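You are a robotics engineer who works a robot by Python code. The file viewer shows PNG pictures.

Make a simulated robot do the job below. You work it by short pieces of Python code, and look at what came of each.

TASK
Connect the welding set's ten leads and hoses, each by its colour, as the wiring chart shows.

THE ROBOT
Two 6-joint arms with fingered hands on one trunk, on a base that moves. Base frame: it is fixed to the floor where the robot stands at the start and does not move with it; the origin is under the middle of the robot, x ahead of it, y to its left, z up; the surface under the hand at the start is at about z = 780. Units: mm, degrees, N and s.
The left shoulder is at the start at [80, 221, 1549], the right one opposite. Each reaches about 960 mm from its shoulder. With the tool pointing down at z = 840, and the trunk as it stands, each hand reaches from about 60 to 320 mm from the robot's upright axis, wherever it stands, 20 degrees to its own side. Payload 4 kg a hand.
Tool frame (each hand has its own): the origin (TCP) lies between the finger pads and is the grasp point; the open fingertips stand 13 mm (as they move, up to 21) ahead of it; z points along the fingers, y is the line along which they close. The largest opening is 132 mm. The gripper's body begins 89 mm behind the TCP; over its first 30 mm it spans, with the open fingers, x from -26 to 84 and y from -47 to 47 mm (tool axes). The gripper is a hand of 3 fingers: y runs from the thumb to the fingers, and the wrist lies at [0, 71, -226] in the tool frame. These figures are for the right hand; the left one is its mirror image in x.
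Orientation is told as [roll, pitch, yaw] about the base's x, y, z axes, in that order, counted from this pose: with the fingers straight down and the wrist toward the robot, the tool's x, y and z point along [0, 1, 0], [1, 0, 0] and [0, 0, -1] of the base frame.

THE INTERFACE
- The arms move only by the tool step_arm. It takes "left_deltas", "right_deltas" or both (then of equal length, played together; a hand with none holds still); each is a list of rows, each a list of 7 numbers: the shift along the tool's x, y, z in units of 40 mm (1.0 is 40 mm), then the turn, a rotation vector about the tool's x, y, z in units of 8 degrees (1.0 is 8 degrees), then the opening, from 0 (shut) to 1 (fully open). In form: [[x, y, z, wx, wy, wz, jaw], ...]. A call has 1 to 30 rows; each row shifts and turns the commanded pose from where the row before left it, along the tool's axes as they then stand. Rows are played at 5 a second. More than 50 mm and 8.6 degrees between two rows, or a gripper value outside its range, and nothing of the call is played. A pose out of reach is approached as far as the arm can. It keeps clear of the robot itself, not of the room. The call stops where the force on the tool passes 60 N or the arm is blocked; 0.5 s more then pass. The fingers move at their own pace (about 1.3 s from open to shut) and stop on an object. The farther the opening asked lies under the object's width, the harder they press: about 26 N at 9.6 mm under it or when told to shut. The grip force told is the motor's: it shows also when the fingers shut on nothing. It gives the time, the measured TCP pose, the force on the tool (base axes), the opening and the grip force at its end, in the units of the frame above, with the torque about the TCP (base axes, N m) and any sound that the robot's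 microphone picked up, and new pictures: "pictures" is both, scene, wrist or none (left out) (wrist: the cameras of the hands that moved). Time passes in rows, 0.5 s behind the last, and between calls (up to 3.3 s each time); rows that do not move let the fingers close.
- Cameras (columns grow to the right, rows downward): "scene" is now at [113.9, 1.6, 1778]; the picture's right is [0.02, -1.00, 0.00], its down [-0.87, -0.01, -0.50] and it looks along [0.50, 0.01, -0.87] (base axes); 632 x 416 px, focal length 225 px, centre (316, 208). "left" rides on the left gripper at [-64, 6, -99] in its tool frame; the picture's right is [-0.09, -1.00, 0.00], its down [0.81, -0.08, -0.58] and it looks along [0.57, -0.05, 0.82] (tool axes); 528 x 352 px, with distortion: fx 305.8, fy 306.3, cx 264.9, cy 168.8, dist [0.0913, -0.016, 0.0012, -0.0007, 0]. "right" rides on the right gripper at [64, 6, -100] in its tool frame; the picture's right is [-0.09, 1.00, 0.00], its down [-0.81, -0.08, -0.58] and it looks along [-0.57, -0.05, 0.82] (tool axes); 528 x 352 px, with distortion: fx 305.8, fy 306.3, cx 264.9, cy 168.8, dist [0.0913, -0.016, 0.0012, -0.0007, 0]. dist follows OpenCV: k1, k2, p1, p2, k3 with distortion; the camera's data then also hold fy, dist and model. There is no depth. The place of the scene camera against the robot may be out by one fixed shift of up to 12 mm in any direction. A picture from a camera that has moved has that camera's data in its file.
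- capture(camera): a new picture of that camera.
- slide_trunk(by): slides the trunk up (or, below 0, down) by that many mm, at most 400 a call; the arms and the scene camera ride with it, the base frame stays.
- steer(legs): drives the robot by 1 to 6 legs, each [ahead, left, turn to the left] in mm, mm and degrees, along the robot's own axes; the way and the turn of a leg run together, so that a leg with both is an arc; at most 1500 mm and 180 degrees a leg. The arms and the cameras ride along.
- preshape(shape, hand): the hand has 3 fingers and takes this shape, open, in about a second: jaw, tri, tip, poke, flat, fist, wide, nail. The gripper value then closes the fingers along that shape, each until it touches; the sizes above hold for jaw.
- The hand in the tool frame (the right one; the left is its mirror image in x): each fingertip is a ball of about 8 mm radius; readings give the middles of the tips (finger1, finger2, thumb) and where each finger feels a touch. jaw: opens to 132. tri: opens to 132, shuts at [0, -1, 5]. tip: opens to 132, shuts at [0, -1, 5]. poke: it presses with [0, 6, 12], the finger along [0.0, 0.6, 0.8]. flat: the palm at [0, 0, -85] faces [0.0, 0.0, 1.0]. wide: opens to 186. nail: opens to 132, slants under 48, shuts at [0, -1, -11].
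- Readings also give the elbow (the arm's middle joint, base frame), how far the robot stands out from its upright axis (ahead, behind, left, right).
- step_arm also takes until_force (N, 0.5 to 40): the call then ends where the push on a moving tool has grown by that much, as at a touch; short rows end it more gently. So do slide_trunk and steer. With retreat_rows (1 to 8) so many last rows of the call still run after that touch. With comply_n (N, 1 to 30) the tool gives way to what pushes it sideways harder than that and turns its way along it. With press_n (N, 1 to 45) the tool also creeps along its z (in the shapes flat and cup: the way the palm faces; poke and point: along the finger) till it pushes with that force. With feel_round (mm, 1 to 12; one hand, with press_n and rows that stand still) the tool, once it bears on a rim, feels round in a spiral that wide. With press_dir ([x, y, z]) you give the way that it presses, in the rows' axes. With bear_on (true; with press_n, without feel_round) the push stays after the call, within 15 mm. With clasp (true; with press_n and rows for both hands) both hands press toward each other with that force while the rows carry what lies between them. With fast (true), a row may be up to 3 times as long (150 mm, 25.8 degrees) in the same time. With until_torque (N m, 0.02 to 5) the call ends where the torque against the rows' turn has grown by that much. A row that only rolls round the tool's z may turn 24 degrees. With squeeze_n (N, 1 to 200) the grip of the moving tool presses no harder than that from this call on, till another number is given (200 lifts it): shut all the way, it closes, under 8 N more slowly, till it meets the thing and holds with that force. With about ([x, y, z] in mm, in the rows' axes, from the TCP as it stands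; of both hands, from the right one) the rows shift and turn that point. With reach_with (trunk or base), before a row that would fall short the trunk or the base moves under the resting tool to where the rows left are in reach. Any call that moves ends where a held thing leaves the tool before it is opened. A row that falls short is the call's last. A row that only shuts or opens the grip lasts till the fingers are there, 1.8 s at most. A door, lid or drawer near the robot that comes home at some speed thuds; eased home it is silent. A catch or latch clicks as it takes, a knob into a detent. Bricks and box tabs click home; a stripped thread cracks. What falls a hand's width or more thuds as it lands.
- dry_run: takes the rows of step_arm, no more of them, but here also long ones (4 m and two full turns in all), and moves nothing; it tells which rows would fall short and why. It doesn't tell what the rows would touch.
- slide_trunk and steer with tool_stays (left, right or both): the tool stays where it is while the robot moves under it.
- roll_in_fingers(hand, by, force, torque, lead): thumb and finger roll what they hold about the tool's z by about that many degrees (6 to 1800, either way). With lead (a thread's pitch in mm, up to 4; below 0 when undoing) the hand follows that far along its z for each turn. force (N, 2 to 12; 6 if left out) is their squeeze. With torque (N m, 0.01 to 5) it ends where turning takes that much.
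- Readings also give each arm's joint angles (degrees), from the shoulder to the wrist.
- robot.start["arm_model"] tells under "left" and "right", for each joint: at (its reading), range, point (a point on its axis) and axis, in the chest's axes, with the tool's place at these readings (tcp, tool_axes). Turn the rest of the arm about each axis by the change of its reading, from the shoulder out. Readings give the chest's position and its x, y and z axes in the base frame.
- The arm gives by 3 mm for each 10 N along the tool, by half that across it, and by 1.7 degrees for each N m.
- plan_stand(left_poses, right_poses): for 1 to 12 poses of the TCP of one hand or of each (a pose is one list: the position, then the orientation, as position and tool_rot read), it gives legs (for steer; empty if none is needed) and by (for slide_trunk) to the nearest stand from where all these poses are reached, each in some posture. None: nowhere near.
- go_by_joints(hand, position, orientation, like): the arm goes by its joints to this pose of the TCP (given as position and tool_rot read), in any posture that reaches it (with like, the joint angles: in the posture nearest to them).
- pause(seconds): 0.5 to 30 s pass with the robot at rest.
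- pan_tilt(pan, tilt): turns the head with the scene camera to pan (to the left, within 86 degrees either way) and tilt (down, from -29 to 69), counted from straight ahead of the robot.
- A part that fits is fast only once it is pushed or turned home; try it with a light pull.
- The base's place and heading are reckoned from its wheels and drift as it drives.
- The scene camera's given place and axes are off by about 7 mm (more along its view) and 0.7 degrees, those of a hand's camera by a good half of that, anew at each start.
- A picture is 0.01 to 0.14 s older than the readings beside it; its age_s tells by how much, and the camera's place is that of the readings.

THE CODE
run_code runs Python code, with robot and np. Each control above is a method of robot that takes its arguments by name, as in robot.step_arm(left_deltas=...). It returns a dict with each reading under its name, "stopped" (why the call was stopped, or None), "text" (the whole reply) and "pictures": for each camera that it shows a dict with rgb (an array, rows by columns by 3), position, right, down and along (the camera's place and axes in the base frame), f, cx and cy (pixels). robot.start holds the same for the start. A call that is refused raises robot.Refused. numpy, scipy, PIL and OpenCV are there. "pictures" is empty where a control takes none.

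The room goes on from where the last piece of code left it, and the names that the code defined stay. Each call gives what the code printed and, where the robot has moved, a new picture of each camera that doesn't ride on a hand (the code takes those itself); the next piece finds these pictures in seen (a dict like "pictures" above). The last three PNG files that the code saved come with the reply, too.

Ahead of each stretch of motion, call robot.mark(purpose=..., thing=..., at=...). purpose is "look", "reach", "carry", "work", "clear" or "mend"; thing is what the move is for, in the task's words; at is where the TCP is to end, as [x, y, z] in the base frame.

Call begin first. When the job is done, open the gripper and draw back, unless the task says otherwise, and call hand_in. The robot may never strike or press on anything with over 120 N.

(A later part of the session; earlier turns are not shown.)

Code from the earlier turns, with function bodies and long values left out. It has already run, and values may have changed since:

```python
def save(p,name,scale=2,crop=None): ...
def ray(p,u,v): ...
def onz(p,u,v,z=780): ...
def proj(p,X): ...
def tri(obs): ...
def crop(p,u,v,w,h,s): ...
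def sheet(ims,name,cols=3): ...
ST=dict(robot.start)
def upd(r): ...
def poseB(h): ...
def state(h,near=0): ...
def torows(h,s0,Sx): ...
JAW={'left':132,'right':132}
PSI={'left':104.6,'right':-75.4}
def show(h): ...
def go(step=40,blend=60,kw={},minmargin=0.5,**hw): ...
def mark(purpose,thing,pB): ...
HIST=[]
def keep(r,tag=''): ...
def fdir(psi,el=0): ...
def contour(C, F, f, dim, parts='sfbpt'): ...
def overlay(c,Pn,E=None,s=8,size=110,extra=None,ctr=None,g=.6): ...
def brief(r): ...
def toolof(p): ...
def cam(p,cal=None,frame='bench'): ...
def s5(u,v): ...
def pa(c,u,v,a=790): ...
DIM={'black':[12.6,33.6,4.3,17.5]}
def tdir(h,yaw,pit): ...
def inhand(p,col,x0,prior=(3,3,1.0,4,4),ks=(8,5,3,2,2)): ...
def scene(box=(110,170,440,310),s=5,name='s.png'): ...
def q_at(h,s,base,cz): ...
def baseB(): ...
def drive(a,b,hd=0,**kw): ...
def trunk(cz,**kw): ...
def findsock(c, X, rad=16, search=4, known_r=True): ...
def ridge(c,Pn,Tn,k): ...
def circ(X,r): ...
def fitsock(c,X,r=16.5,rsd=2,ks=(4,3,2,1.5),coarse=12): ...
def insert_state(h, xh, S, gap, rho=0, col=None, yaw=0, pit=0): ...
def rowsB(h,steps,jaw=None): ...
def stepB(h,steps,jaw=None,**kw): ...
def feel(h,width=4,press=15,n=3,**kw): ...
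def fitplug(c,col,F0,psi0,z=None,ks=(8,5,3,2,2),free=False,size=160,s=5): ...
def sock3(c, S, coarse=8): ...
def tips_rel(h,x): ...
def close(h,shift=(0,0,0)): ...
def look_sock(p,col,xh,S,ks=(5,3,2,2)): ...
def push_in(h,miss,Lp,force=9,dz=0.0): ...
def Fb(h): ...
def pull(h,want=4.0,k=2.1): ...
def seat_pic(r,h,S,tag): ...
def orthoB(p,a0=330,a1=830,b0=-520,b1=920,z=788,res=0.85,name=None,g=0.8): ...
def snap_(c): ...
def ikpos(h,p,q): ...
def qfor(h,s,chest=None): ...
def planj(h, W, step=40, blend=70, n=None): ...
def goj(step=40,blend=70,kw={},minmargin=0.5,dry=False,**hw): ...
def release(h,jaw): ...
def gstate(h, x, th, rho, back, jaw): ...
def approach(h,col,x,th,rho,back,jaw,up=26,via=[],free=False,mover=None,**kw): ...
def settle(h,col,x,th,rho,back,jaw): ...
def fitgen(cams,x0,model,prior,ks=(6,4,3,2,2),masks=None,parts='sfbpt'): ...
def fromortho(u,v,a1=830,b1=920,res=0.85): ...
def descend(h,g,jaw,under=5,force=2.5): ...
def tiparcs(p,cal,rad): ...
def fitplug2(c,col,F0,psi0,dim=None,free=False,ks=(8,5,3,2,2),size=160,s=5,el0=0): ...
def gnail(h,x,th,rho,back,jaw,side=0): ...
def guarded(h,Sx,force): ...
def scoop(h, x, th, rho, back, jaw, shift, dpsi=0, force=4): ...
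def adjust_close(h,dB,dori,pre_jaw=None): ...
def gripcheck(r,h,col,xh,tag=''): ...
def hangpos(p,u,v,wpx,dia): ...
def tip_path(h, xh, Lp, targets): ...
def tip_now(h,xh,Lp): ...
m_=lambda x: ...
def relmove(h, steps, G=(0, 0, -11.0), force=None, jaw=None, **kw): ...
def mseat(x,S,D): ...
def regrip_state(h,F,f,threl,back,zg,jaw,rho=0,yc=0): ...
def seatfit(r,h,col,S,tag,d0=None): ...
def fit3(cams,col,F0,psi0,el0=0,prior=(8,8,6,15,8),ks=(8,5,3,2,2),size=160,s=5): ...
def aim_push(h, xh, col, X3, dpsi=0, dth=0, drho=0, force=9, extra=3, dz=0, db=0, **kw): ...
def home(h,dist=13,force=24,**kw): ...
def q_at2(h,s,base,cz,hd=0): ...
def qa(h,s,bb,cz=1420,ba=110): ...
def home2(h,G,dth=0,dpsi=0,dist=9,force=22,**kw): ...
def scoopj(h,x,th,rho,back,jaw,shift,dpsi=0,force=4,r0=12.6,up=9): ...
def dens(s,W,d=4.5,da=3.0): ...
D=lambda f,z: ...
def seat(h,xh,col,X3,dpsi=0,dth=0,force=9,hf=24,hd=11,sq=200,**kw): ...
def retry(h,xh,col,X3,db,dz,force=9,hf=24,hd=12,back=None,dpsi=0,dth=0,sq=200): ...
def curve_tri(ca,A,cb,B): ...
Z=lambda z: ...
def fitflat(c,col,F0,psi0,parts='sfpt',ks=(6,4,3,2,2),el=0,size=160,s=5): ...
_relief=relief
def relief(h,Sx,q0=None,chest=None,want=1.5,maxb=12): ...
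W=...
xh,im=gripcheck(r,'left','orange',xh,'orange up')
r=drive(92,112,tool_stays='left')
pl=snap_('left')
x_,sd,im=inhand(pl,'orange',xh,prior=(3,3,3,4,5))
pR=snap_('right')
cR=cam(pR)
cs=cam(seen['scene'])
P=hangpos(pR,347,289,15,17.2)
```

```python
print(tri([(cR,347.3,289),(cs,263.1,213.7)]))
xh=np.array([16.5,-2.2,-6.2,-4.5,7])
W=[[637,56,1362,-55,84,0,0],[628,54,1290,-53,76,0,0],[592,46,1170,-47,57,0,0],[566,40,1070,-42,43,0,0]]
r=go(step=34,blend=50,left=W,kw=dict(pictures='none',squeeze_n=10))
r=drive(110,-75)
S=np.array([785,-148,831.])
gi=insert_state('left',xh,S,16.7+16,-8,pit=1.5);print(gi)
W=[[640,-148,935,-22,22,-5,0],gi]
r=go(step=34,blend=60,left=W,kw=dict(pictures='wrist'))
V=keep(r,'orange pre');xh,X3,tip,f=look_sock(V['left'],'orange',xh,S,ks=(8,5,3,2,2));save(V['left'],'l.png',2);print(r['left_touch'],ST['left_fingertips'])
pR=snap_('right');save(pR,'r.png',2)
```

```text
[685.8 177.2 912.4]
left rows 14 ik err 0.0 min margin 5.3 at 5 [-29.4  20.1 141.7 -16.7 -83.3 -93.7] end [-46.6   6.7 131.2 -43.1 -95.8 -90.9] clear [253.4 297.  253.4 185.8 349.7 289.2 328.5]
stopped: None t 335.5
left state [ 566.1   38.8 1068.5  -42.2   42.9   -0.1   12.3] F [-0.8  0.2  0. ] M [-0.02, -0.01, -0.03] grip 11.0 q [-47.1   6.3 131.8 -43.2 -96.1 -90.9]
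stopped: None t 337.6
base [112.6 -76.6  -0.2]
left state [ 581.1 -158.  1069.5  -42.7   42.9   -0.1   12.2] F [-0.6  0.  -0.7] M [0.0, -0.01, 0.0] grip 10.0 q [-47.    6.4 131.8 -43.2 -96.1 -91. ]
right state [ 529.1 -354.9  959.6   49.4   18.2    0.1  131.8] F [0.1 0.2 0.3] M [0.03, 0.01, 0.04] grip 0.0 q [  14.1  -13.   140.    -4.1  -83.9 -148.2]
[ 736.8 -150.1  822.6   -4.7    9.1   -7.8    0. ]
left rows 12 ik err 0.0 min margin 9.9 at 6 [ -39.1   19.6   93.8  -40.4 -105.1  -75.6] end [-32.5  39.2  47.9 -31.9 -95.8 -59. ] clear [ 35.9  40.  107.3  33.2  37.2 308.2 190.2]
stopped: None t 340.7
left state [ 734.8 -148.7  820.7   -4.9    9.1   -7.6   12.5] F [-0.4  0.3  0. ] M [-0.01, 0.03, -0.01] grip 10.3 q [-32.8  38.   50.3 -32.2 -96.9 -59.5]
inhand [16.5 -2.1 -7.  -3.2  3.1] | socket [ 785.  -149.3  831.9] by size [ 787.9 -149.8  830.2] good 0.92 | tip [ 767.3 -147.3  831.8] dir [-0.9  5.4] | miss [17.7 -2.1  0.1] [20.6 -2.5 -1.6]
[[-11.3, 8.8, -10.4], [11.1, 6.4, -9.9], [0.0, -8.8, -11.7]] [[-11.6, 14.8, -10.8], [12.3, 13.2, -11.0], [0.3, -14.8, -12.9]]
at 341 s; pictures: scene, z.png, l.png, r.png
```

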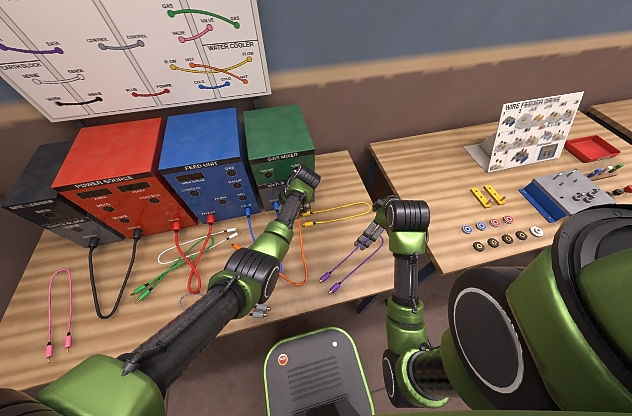

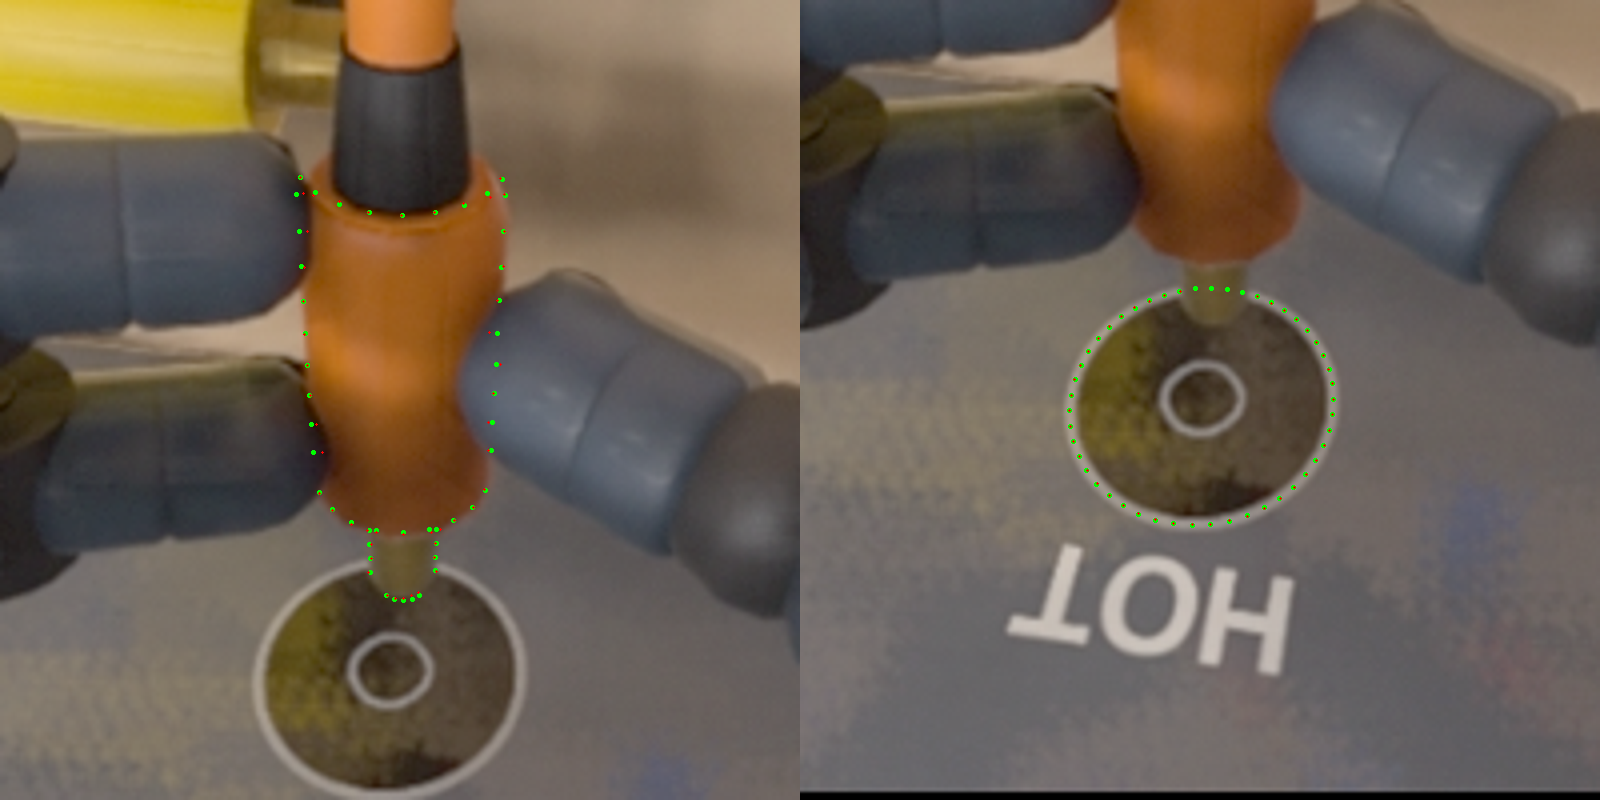

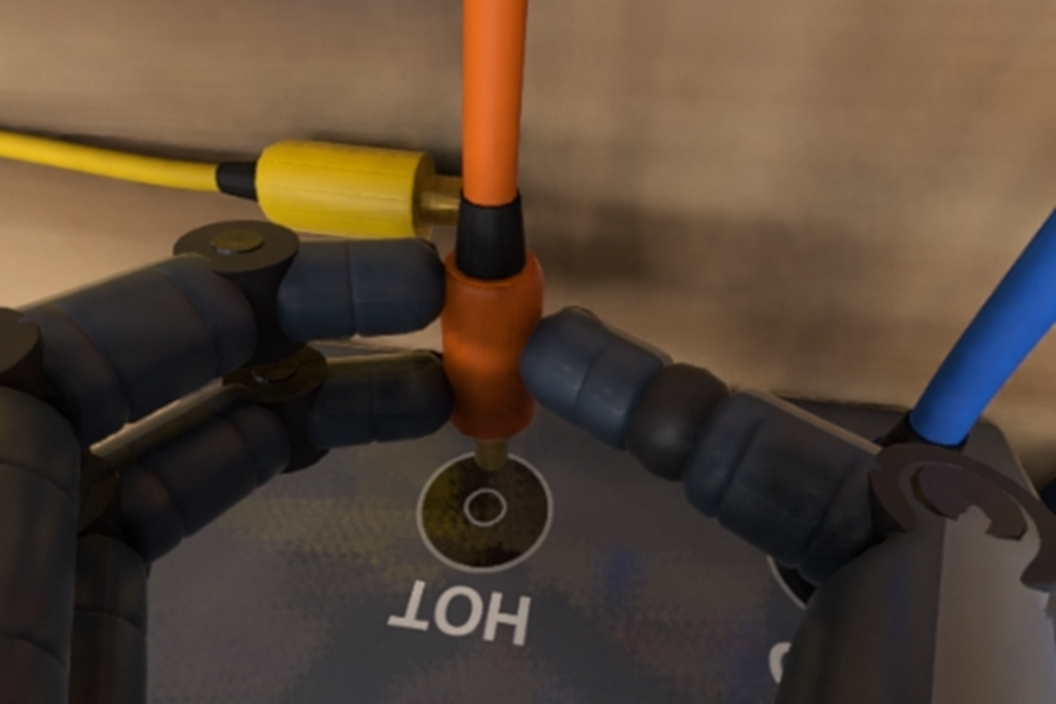

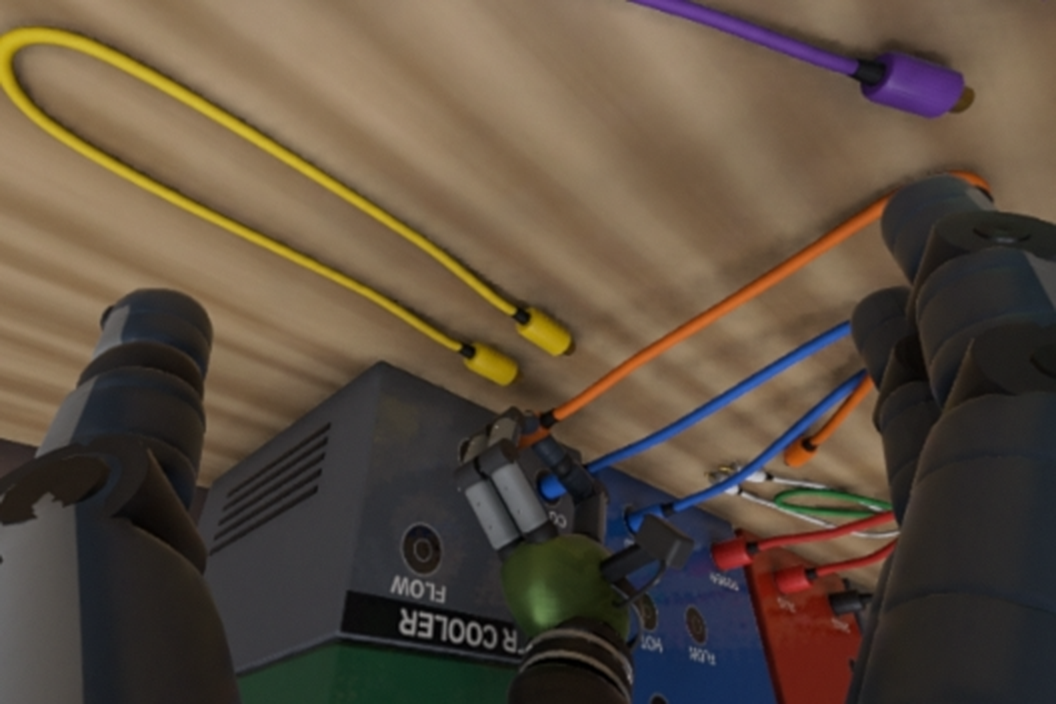

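```python
def near(h,xh,col,X3,gap=4.5,dpsi=0,dth=0,drho=0,**kw):
    Lp=DIM[col][3];G=np.array(xh[:3])+tdir(h,xh[3],xh[4])*Lp
    p,Rt=poseB(h);m=np.array(X3)-[gap,0,0]-(p+Rt@G);n=max(1,int(np.ceil(np.linalg.norm(m)/8)))
    r=relmove(h,[list(m/n)+[dpsi/n,dth/n,drho/n]]*n,G,**kw);PSI[h]=state(h,PSI[h])[3]
    V=keep(r,col+' near');return look_sock(V[h],col,xh,X3)
X3=np.array([787.2,-149.7,830.6])
mark('work','orange lead',insert_state('left',xh,X3,0,-8))
xh,X3b,tip,f=near('left',xh,'orange',X3,5,dpsi=0.6,dth=-0.3)
```

```text
stopped: None t 341.5
left state [ 750.6 -152.1  820.6   -4.5    9.    -7.6   12.5] F [-0.1  0.3 -0.6] M [-0.02, -0.01, -0.02] grip 10.0 q [-32.3  42.1  42.7 -32.  -94.  -57.8]
   touch [[-12.3, 9.0, -9.5], [10.8, 7.0, -9.8], [0.5, -7.9, -10.8]] tips [[-11.6, 14.8, -10.8], [12.3, 13.2, -11.0], [0.3, -14.8, -12.9]] front 782.5
inhand [16.6 -1.9 -7.  -2.8  2.9] | socket [ 787.2 -150.1  830.8] by size [ 787.3 -150.1  830.7] good 0.83 | tip [ 782.7 -150.7  831.3] dir [-0.8  5.6] | miss [ 4.5  0.6 -0.5] [ 4.6  0.6 -0.5]
at 342 s; pictures: scene, z.png
```

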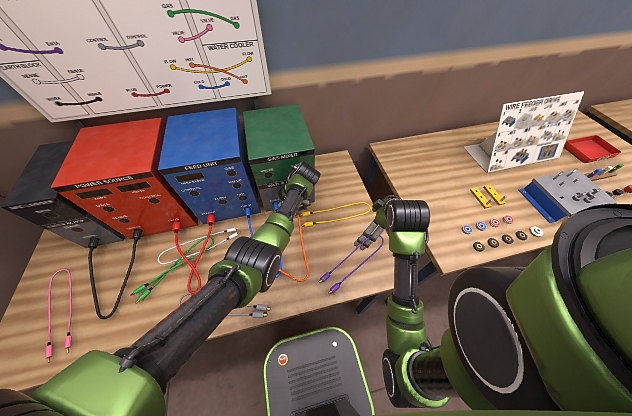

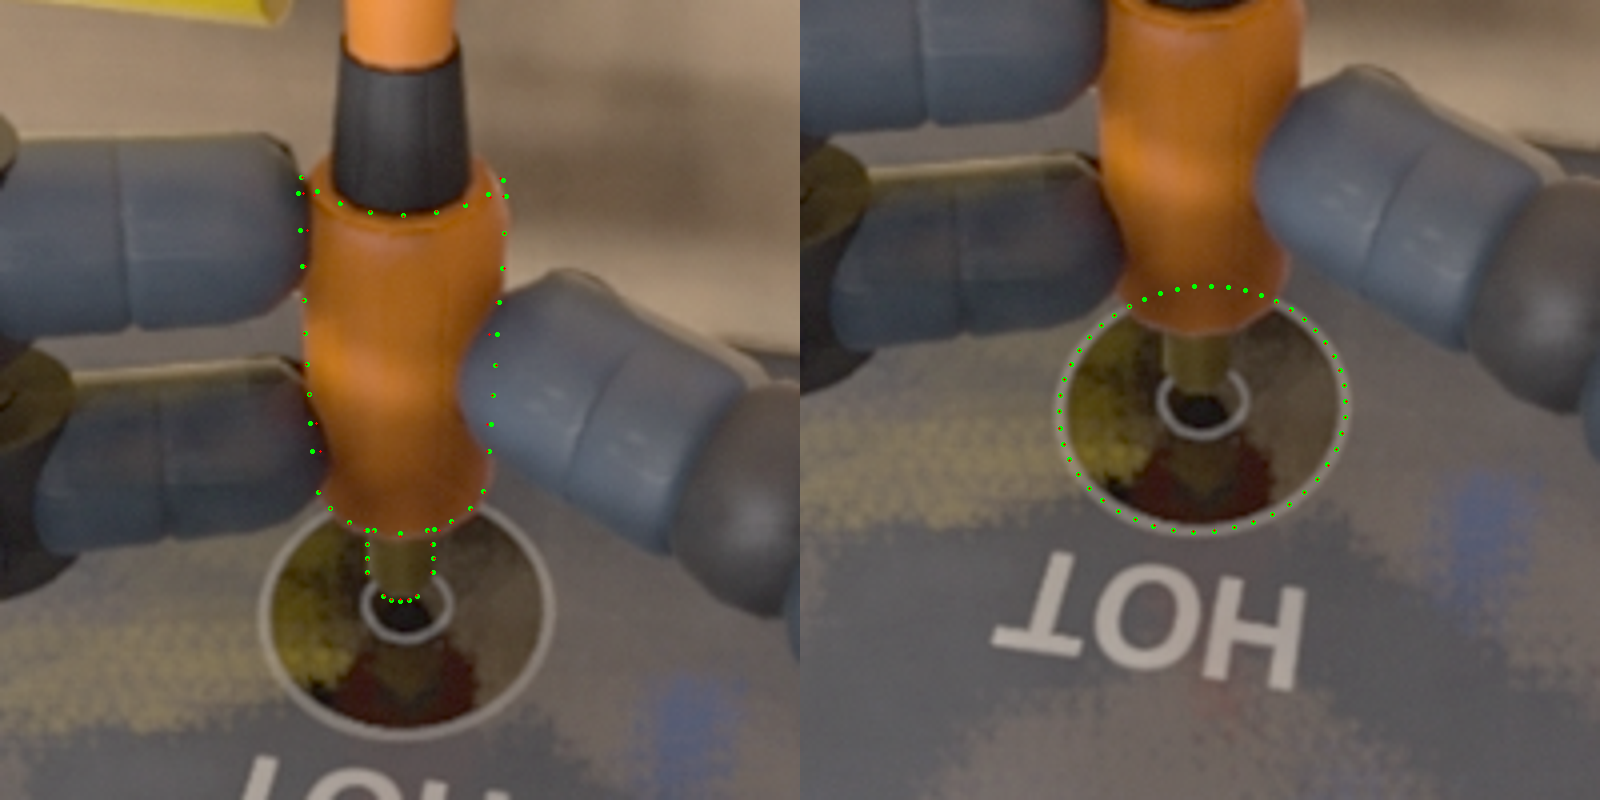

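```python
X3=X3b;G=np.array(xh[:3])+tdir('left',xh[3],xh[4])*16.7
st=[[1.5,0.25,-0.2,0,0.4,0]]*3+[[1.5,0,0.1,0,0,0]]*3+[[1.5,0,0.35,0,0.4,0]]*5
r=relmove('left',st,G,7);PSI['left']=state('left',PSI['left'])[3]
V=keep(r,'orange in');xh2,X3b,tip,f=look_sock(V['left'],'orange',xh,X3)
```

```text
stopped: stopped in row 10 (left hand): the force on the tool changed by as much as was asked; the commanded pose now lies on the row's line, as far along as the tool got t 344.0
   stopped in row 10 (left hand): the force on the tool changed by as much as was asked; the commanded pose now lies on the row's line, as far along as the tool got
left state [ 760.3 -151.8  820.8   -4.2   10.8   -7.8   12.6] F [-0.8  0.2  0.8] M [0.04, -0.02, -0.03] grip 9.8 q [-32.1  42.9  41.  -32.8 -91.9 -56.1]
   touch [[-12.3, 9.2, -9.4], [9.8, 6.7, -9.3], [0.9, -8.3, -11.1]] tips [[-11.6, 14.8, -10.8], [12.3, 13.2, -11.0], [0.3, -14.8, -13.8]] front 786.6
inhand [15.9 -1.9 -7.5 -2.9  3.1] | socket [ 787.3 -150.   830.8] by size [ 786.8 -149.9  831.2] good 0.62 | tip [ 791.6 -149.7  832.6] dir [-0.3  7.3] | miss [-4.3 -0.3 -1.8] [-4.7 -0.2 -1.5]
at 344 s; pictures: scene, z.png
```

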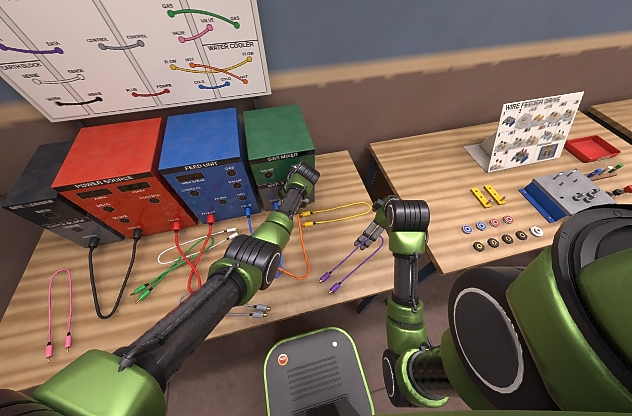

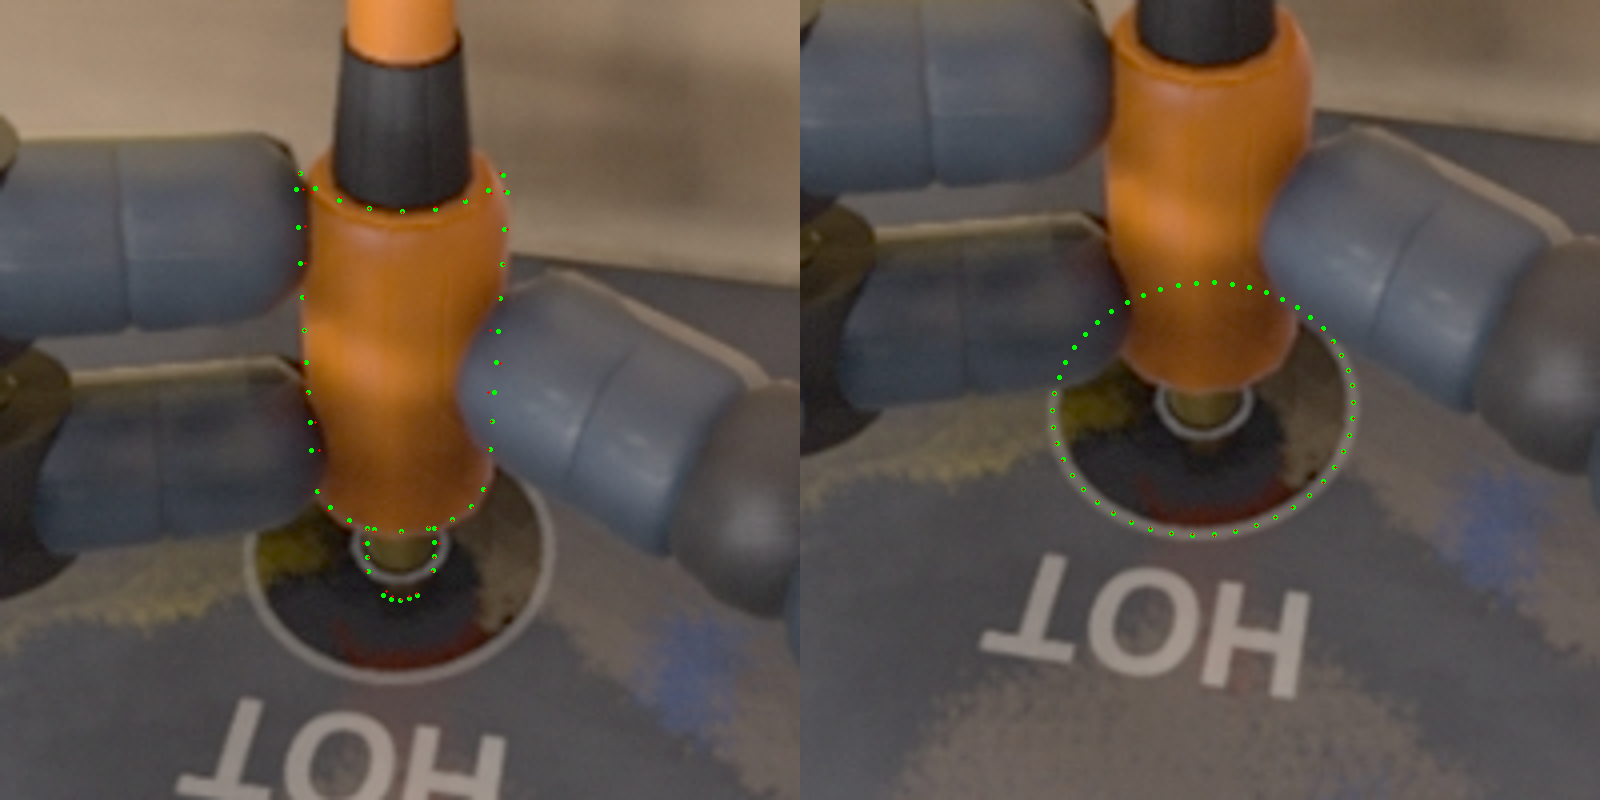

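```python
st=[[0.5,0,1.3,0,0,0]]*2+[[1.0,0,0.9,0,0.3,0]]*2+[[1.4,0,0.15,0,0.35,0]]*4
r=relmove('left',st,(0,0,-9),8)
V=keep(r,'orange in');xh2,X3b,tip,f=look_sock(V['left'],'orange',xh2+[0,0,0,0,2],X3)
```

```text
stopped: None t 346.2
left state [ 768.3 -152.4  824.4   -4.1   13.    -7.8   12.6] F [-6.1  0.8  0. ] M [-0.01, -0.04, 0.03] grip 10.1 q [-32.   42.5  42.2 -33.5 -91.1 -55.3]
   touch [[-11.6, 8.1, -9.5], [7.2, 7.1, -4.0], [0.4, -8.6, -9.8]] tips [[-11.8, 14.1, -11.2], [12.3, 13.2, -11.0], [0.3, -14.8, -13.8]] front 790.5
inhand [18.1 -3.5 -9.3 -4.4 -3.7] | socket [ 787.3 -150.6  829.8] by size [ 785.6 -150.3  831.1] good 0.35 | tip [ 800.1 -147.4  841.2] dir [ 2.6 15.8] | miss [-12.8  -3.2 -11.4] [-14.5  -2.9 -10.2]
at 346 s; pictures: scene, z.png
```

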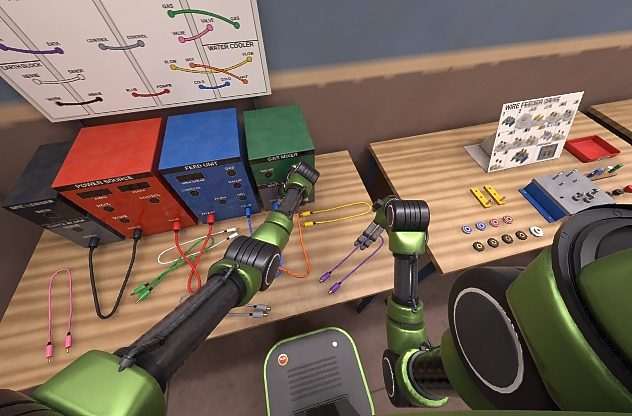

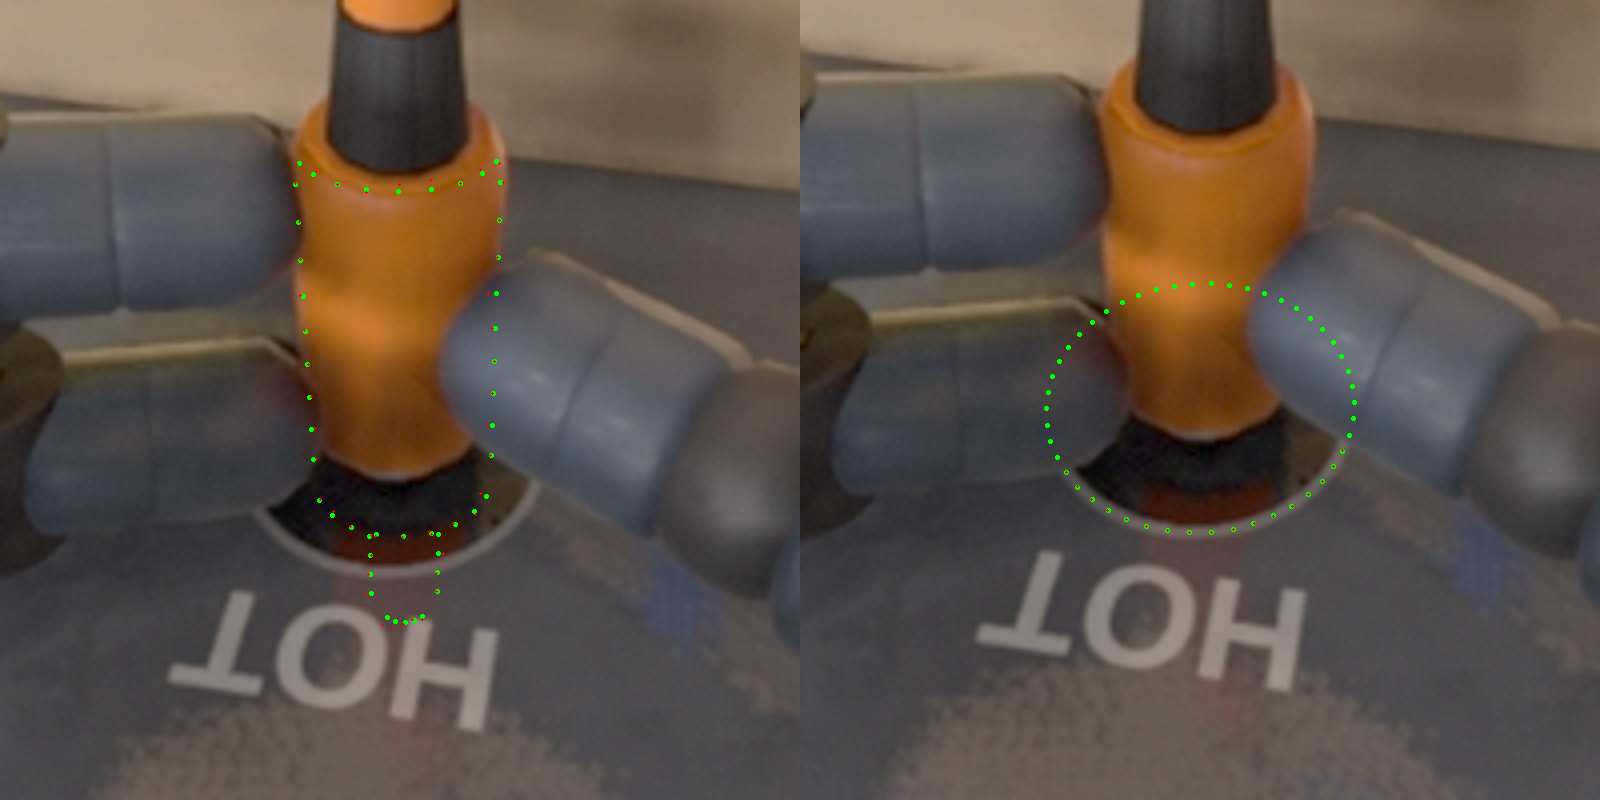

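```python
xh2,sd,im=inhand(V['left'],'orange',[14.5,-2,-5.5,-3.5,9],prior=(3,3,3,4,5),ks=(5,3,2,2));print(xh2)
c=cam(V['left']);D=DIM['orange'];Xs=np.array([787.0,-150.0,830.9])
xs,sd,obs=fitgen([c],[11,0,3,0,0],lambda x:mseat(x,Xs,D),(3,4,4,.5,.5),(6,4,3,2,2),parts='sfb');print(xs)
sheet([im,overlay(c,contour(c['position'],*mseat(xs,Xs,D),'sfb')[0],obs[0][0],s=4,size=200)],'z.png',2)
F,f,_=mseat(xs,Xs,D);print(F,f,regrip_state('left',F,f,10,21,-12,25,-8),state('left'))
```

```text
[14.5 -2.4 -3.9 -2.6  9.2]
[11.4 -0.8  6.2 -0.   0.3]
[ 781.7 -150.   830.6] [ 1.  -0.   0.1] [ 764.2 -151.3  817.    -0.8   16.2   -8.    25. ] [ 768.3 -152.4  824.4   -4.1   13.    -7.8   12.6]
at 346 s; pictures: z.png
```

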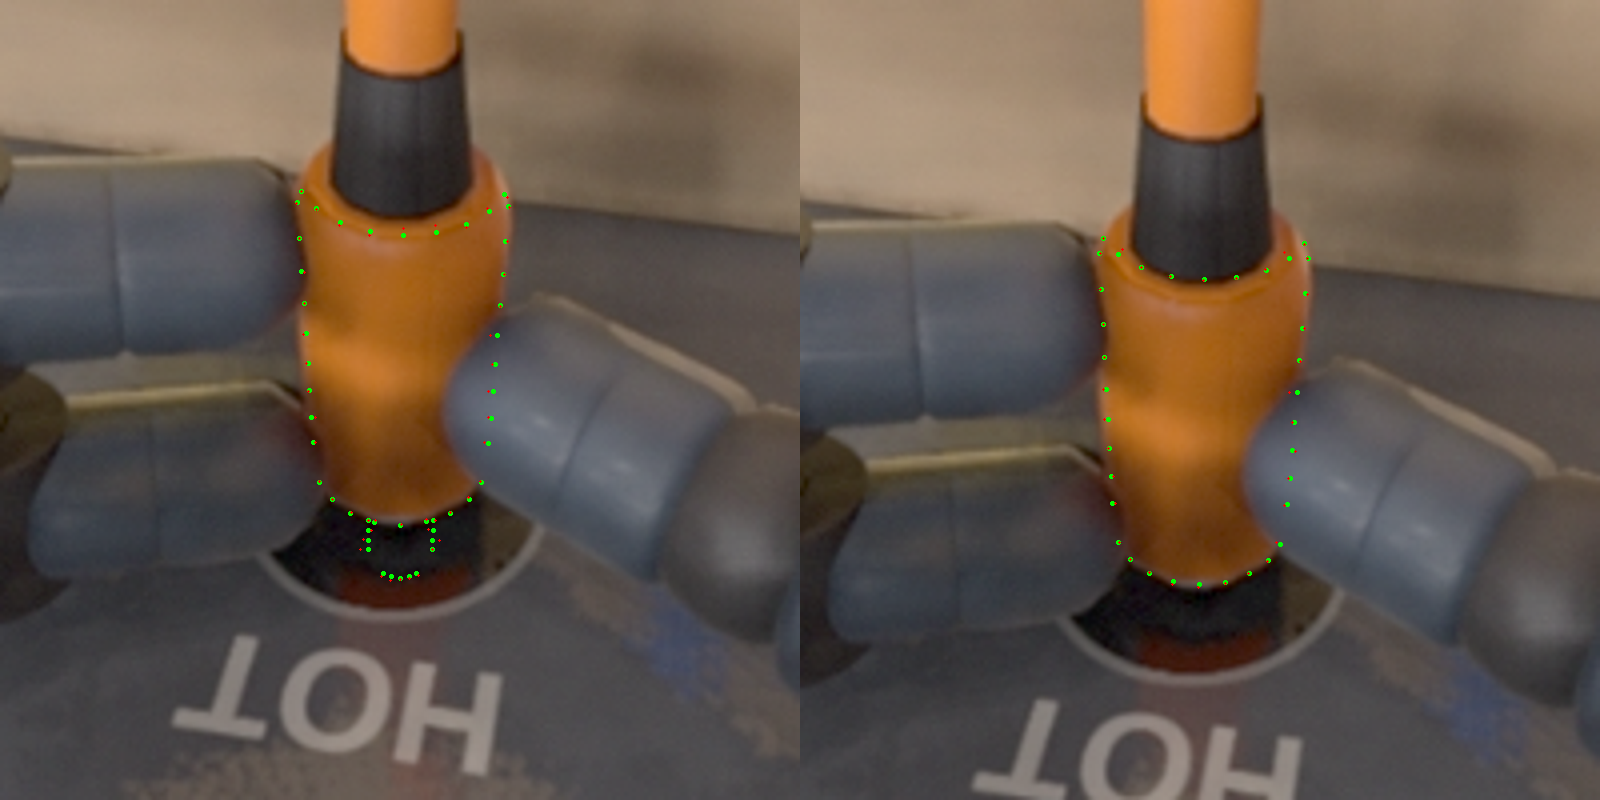

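```python
def regrip(h,F,f,threl=9,back=20.5,zg=-12,jaw=24,rho=None,sq=200):
    s=state(h,PSI[h]);s[6]=0;rho=s[5] if rho is None else rho
    g=regrip_state(h,F,f,threl,back,zg,jaw,rho);lag=np.r_[-Fb(h)*[.45,.2,.3],0,0,0,0]
    s0=s+lag                       # the commanded pose lies ahead by the arm's give
    a=s.copy();a[6]=jaw;m=(a+g)/2;e=g.copy();e[6]=0
    r=upd(robot.step_arm(**{h+'_deltas':torows(h,s0,[a,m,g,g,e,e])},squeeze_n=sq,pictures='wrist'));JAW[h]=0;PSI[h]=g[3]
    brief(r);show(h);print('   want',g);return r
r=regrip('left',np.array([781.7,-150,830.5]),fdir(-1,3))
xh,im=gripcheck(r,'left','orange',[20.5,0,-8.5,0,9],'orange regrip');sheet([im],'z.png',1)
```

```text
stopped: None t 349.4
left state [ 764.3 -149.8  818.    -1.2   12.2   -7.7   14.7] F [ 1.3 -1.5 -0.3] M [-0.05, 0.02, -0.05] grip 26.1 q [-32.2  42.7  40.8 -32.9 -92.5 -52.4]
   want [ 763.7 -151.3  817.8   -1.    12.    -7.8   24. ]
   inhand [22.1  0.7 -9.   0.6  6.6] axis beyond tips [-2.2, 1.1, 1.7] tips [[-11.5, 14.8, -10.6], [12.1, 15.0, -11.2], [-0.1, -13.3, -13.3]] touch [[-10.0, 10.4, -12.3], [11.8, 10.5, -11.4], [-0.2, -8.4, -13.3]]
at 349 s; pictures: scene, z.png
```

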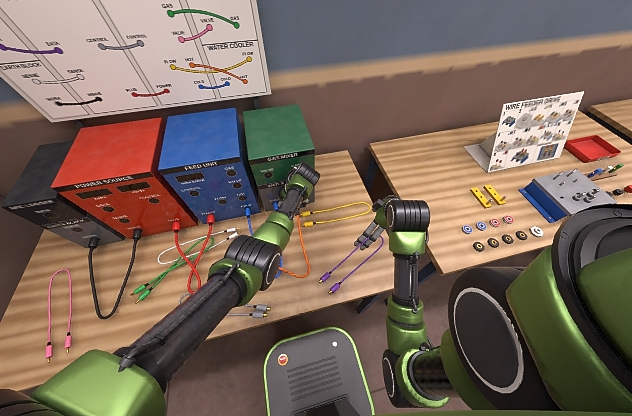

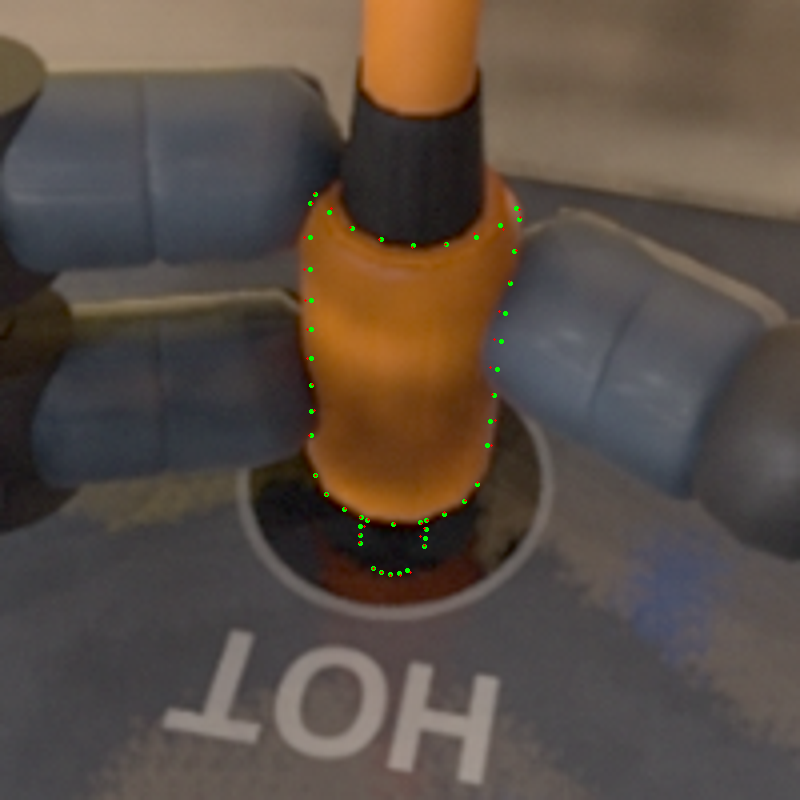

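```python
r,ok=home2('left',(26,0,-8),-1.6,0,13.5,23)
if ok: r=pull('left',3.5,2.1)
V=keep(r,'orange home');save(V['left'],'l.png',2)
pR=snap_('right');save(pR,'r.png',2)
```

```text
stopped: None t 351.7
   heard: snap
left state [ 770.4 -150.7  818.2   -1.2   10.6   -7.7   14.1] F [-17.2  -1.7   0.2] M [0.06, -0.25, 0.0] grip 25.7 q [-31.5  47.6  31.6 -32.2 -89.5 -51.7]
   touch [[-10.6, 9.5, -12.8], [11.5, 9.6, -11.9], [0.5, -9.1, -14.2]] tips [[-11.5, 14.8, -10.6], [12.6, 15.7, -12.0], [-0.1, -13.9, -14.5]] front 796.5
   snapped True
stopped: None t 353.0
left state [ 769.  -150.2  818.9   -1.1   10.8   -7.8   14. ] F [ 4.  -0.8 -3. ] M [-0.02, 0.06, -0.02] grip 26.0 q [-31.7  45.5  36.1 -32.1 -91.3 -52.5]
   touch [[-9.1, 10.2, -11.1], [12.1, 11.0, -11.5], [0.4, -7.9, -12.9]]
   pull 4.0 N; moved -1.4
at 353 s; pictures: scene, l.png, r.png
```

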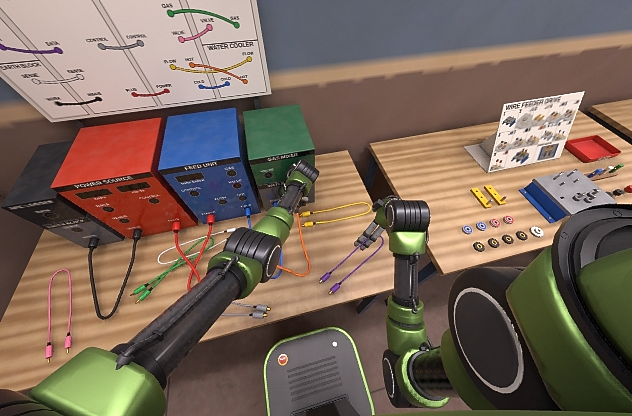

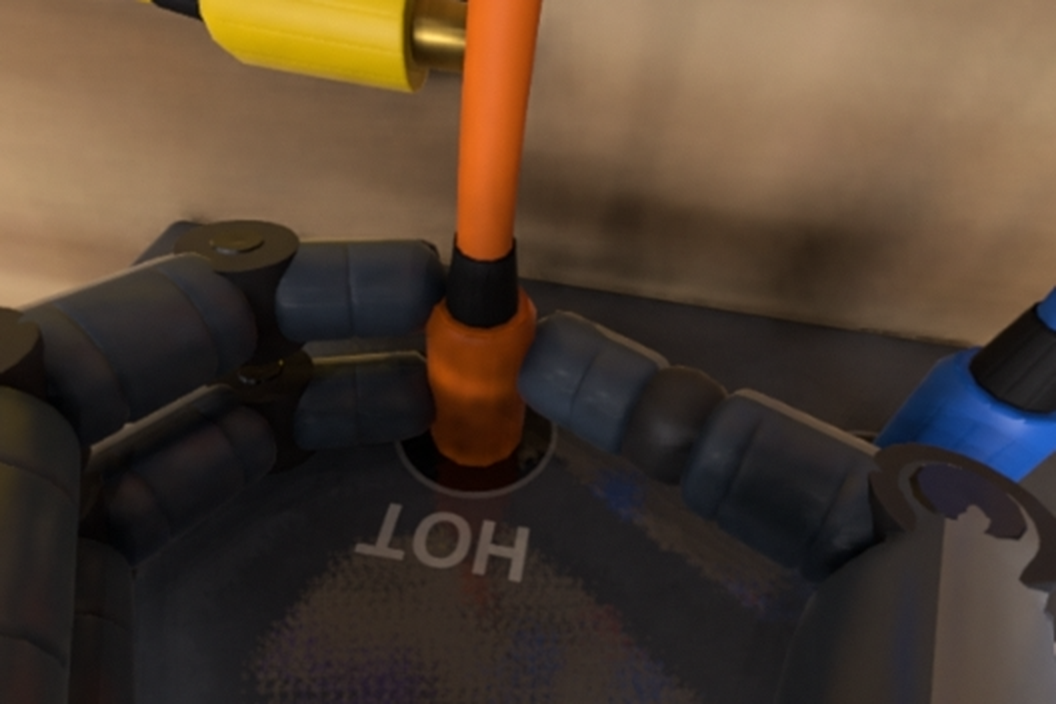

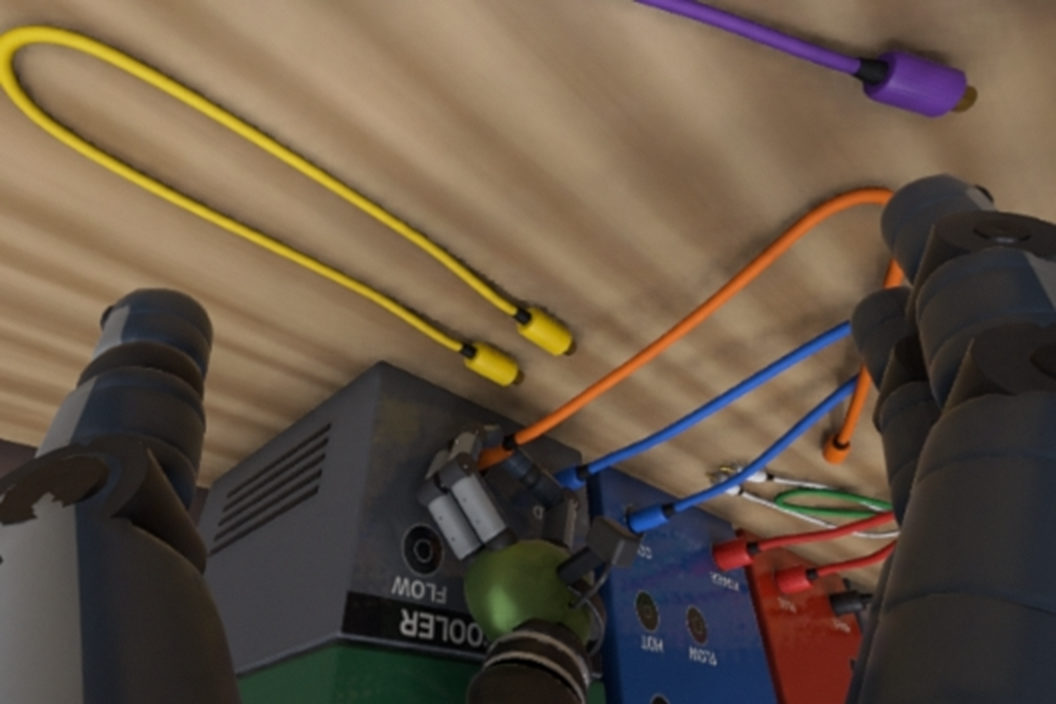

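```python
cR=cam(pR);Ft=onz(cR,417,229,789);print(Ft,onz(cR,421,218,789),onz(cR,431,190,785))
x,im=fitplug2(cR,'orange',Ft[:2],55,size=60,s=10);print(x);sheet([im],'z.png',1)
for bb in (-76,0,60):
    print(bb,qa('right',gnail('right',x,13,0,19.5,30),bb,1372),qa('left',gnail('left',x,13,0,19.5,30),bb,1372),[qa('right',insert_state('right',[-19,0,-8,0,8],[787,46,905],-1,rho),bb,1372) for rho in (0,10)])
```

```text
[639.5 149.1 789. ] [615.7 112.  789. ] [568.3  41.9 785. ]
[635.9 141.7 788.4  60.5  -3.6]
-76 ([-50, 27, 60, -39, -71, -88], 44) ([-12, 16, 76, -27, -126, -23], -11) [None, ([-34, 54, 32, -28, -98, -53], 17)]
0 ([-44, 17, 75, -37, -71, -96], 44) ([-20, 20, 71, -20, -128, -12], -13) [([-32, 48, 43, -39, -105, -61], 10), ([-29, 43, 54, -30, -104, -64], 11)]
60 ([-38, 10, 84, -34, -70, -103], 45) ([-26, 24, 64, -15, -128, -4], -13) [([-27, 40, 57, -40, -107, -69], 8), ([-24, 37, 64, -31, -106, -70], 9)]
at 353 s; pictures: z.png
```

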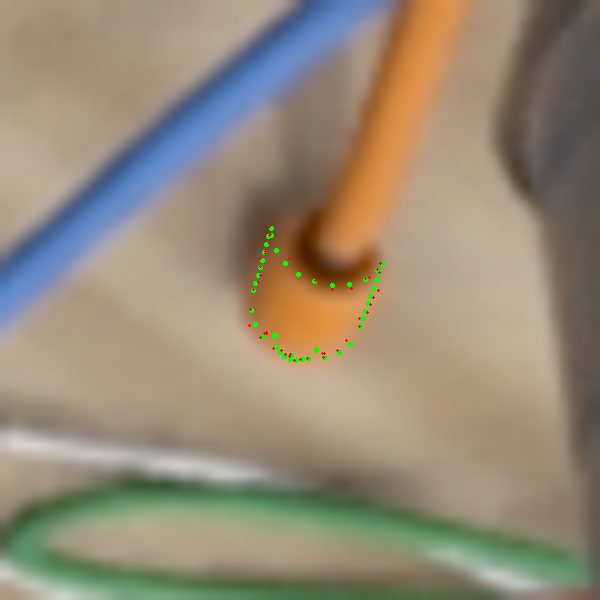

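```python
s=state('left',PSI['left'])
pk=np.array([540,224,965,-55,18,0,132])
mark('clear','orange lead',pk)
r=release('left',25)
r=go(step=40,blend=50,left=[[s[0]-16,s[1]+2,s[2]+42,s[3],13,-7,27],[680,-60,925,-18,15,-4,70],pk],kw=dict(pictures='wrist'))
V=keep(r,'left park');save(V['left'],'l.png',2)
xo=x.copy()
mark('reach','orange lead',gnail('right',xo,12,0,20,30))
r=upd(robot.preshape(shape='nail',hand='right'));JAW['right']=132
r=drive(110,100)
g1=gnail('right',xo,11,0,20,40);g1[2]+=34;g1[:3]-=5*fdir(xo[3])
r=goj(right=[[590,30,905],g1],kw=dict(pictures='wrist'))
V=keep(r,'pre orange2');cR=cam(V['right']);x,im=fitplug2(cR,'orange',xo[:2],xo[3],ks=(16,10,6,4,3,2),el0=-2);print(x);sheet([im],'z.png',1);save(V['right'],'r.png',2)
```

```text
stopped: None t 355.2
left state [ 768.1 -149.5  817.5   -1.    10.7   -8.    24.6] F [-0.4  0.4  0.5] M [0.02, -0.03, -0.01] grip 0.2 q [-31.6  45.6  35.7 -32.1 -91.2 -52.5]
   touch None
left rows 15 ik err 0.0 min margin 9.4 at 4 [ -29.7   21.5   91.2  -39.4 -105.6  -82.8] end [  21.7   -8.7  136.8    4.6  -85.3 -158.5] clear [ 13.   17.1  83.    5.   14.4 285.3 166.8]
stopped: None t 359.4
left state [538.7 222.3 967.6 -54.9  17.9   0.1 132. ] F [-0.   1.3 -0.1] M [0.01, 0.0, 0.0] grip 0.1 q [  21.2   -9.3  138.1    4.2  -85.6 -158. ]
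stopped: None t 362.3
base [108.5  97.3   0.1]
left state [535.2 403.8 966.5 -54.7  18.    0.1 132. ] F [0.7 0.3 0.3] M [-0.02, -0.01, 0.0] grip 0.0 q [  21.2   -9.4  138.2    4.2  -85.5 -158. ]
right state [ 529.  -170.6  960.    49.6   18.1   -0.   131.8] F [-0.7 -0.6 -0.7] M [-0.01, -0.02, 0.0] grip 0.0 q [  14.   -12.9  139.9   -4.1  -83.9 -148.2]
right rows 11 ik err 0.0 min margin 8.3 at 0 [  11.6  -12.5  138.7   -5.3  -83.4 -146.7] end [ -33.7    7.5   93.3  -31.7  -74.3 -111.4] clear [141.9 167.2 186.6 145.6 193.4 463.9 346.1]
stopped: None t 365.1
right state [623.4 121.6 815.1  60.4  11.   -0.2  38.4] F [-0.2 -0.7  0.5] M [-0.02, -0.01, 0.02] grip 0.1 q [ -33.9    6.9   94.7  -31.9  -74.7 -111.5]
[628.9 134.4 788.4  59.1  -6.8]
at 365 s; pictures: scene, l.png, z.png, r.png
```

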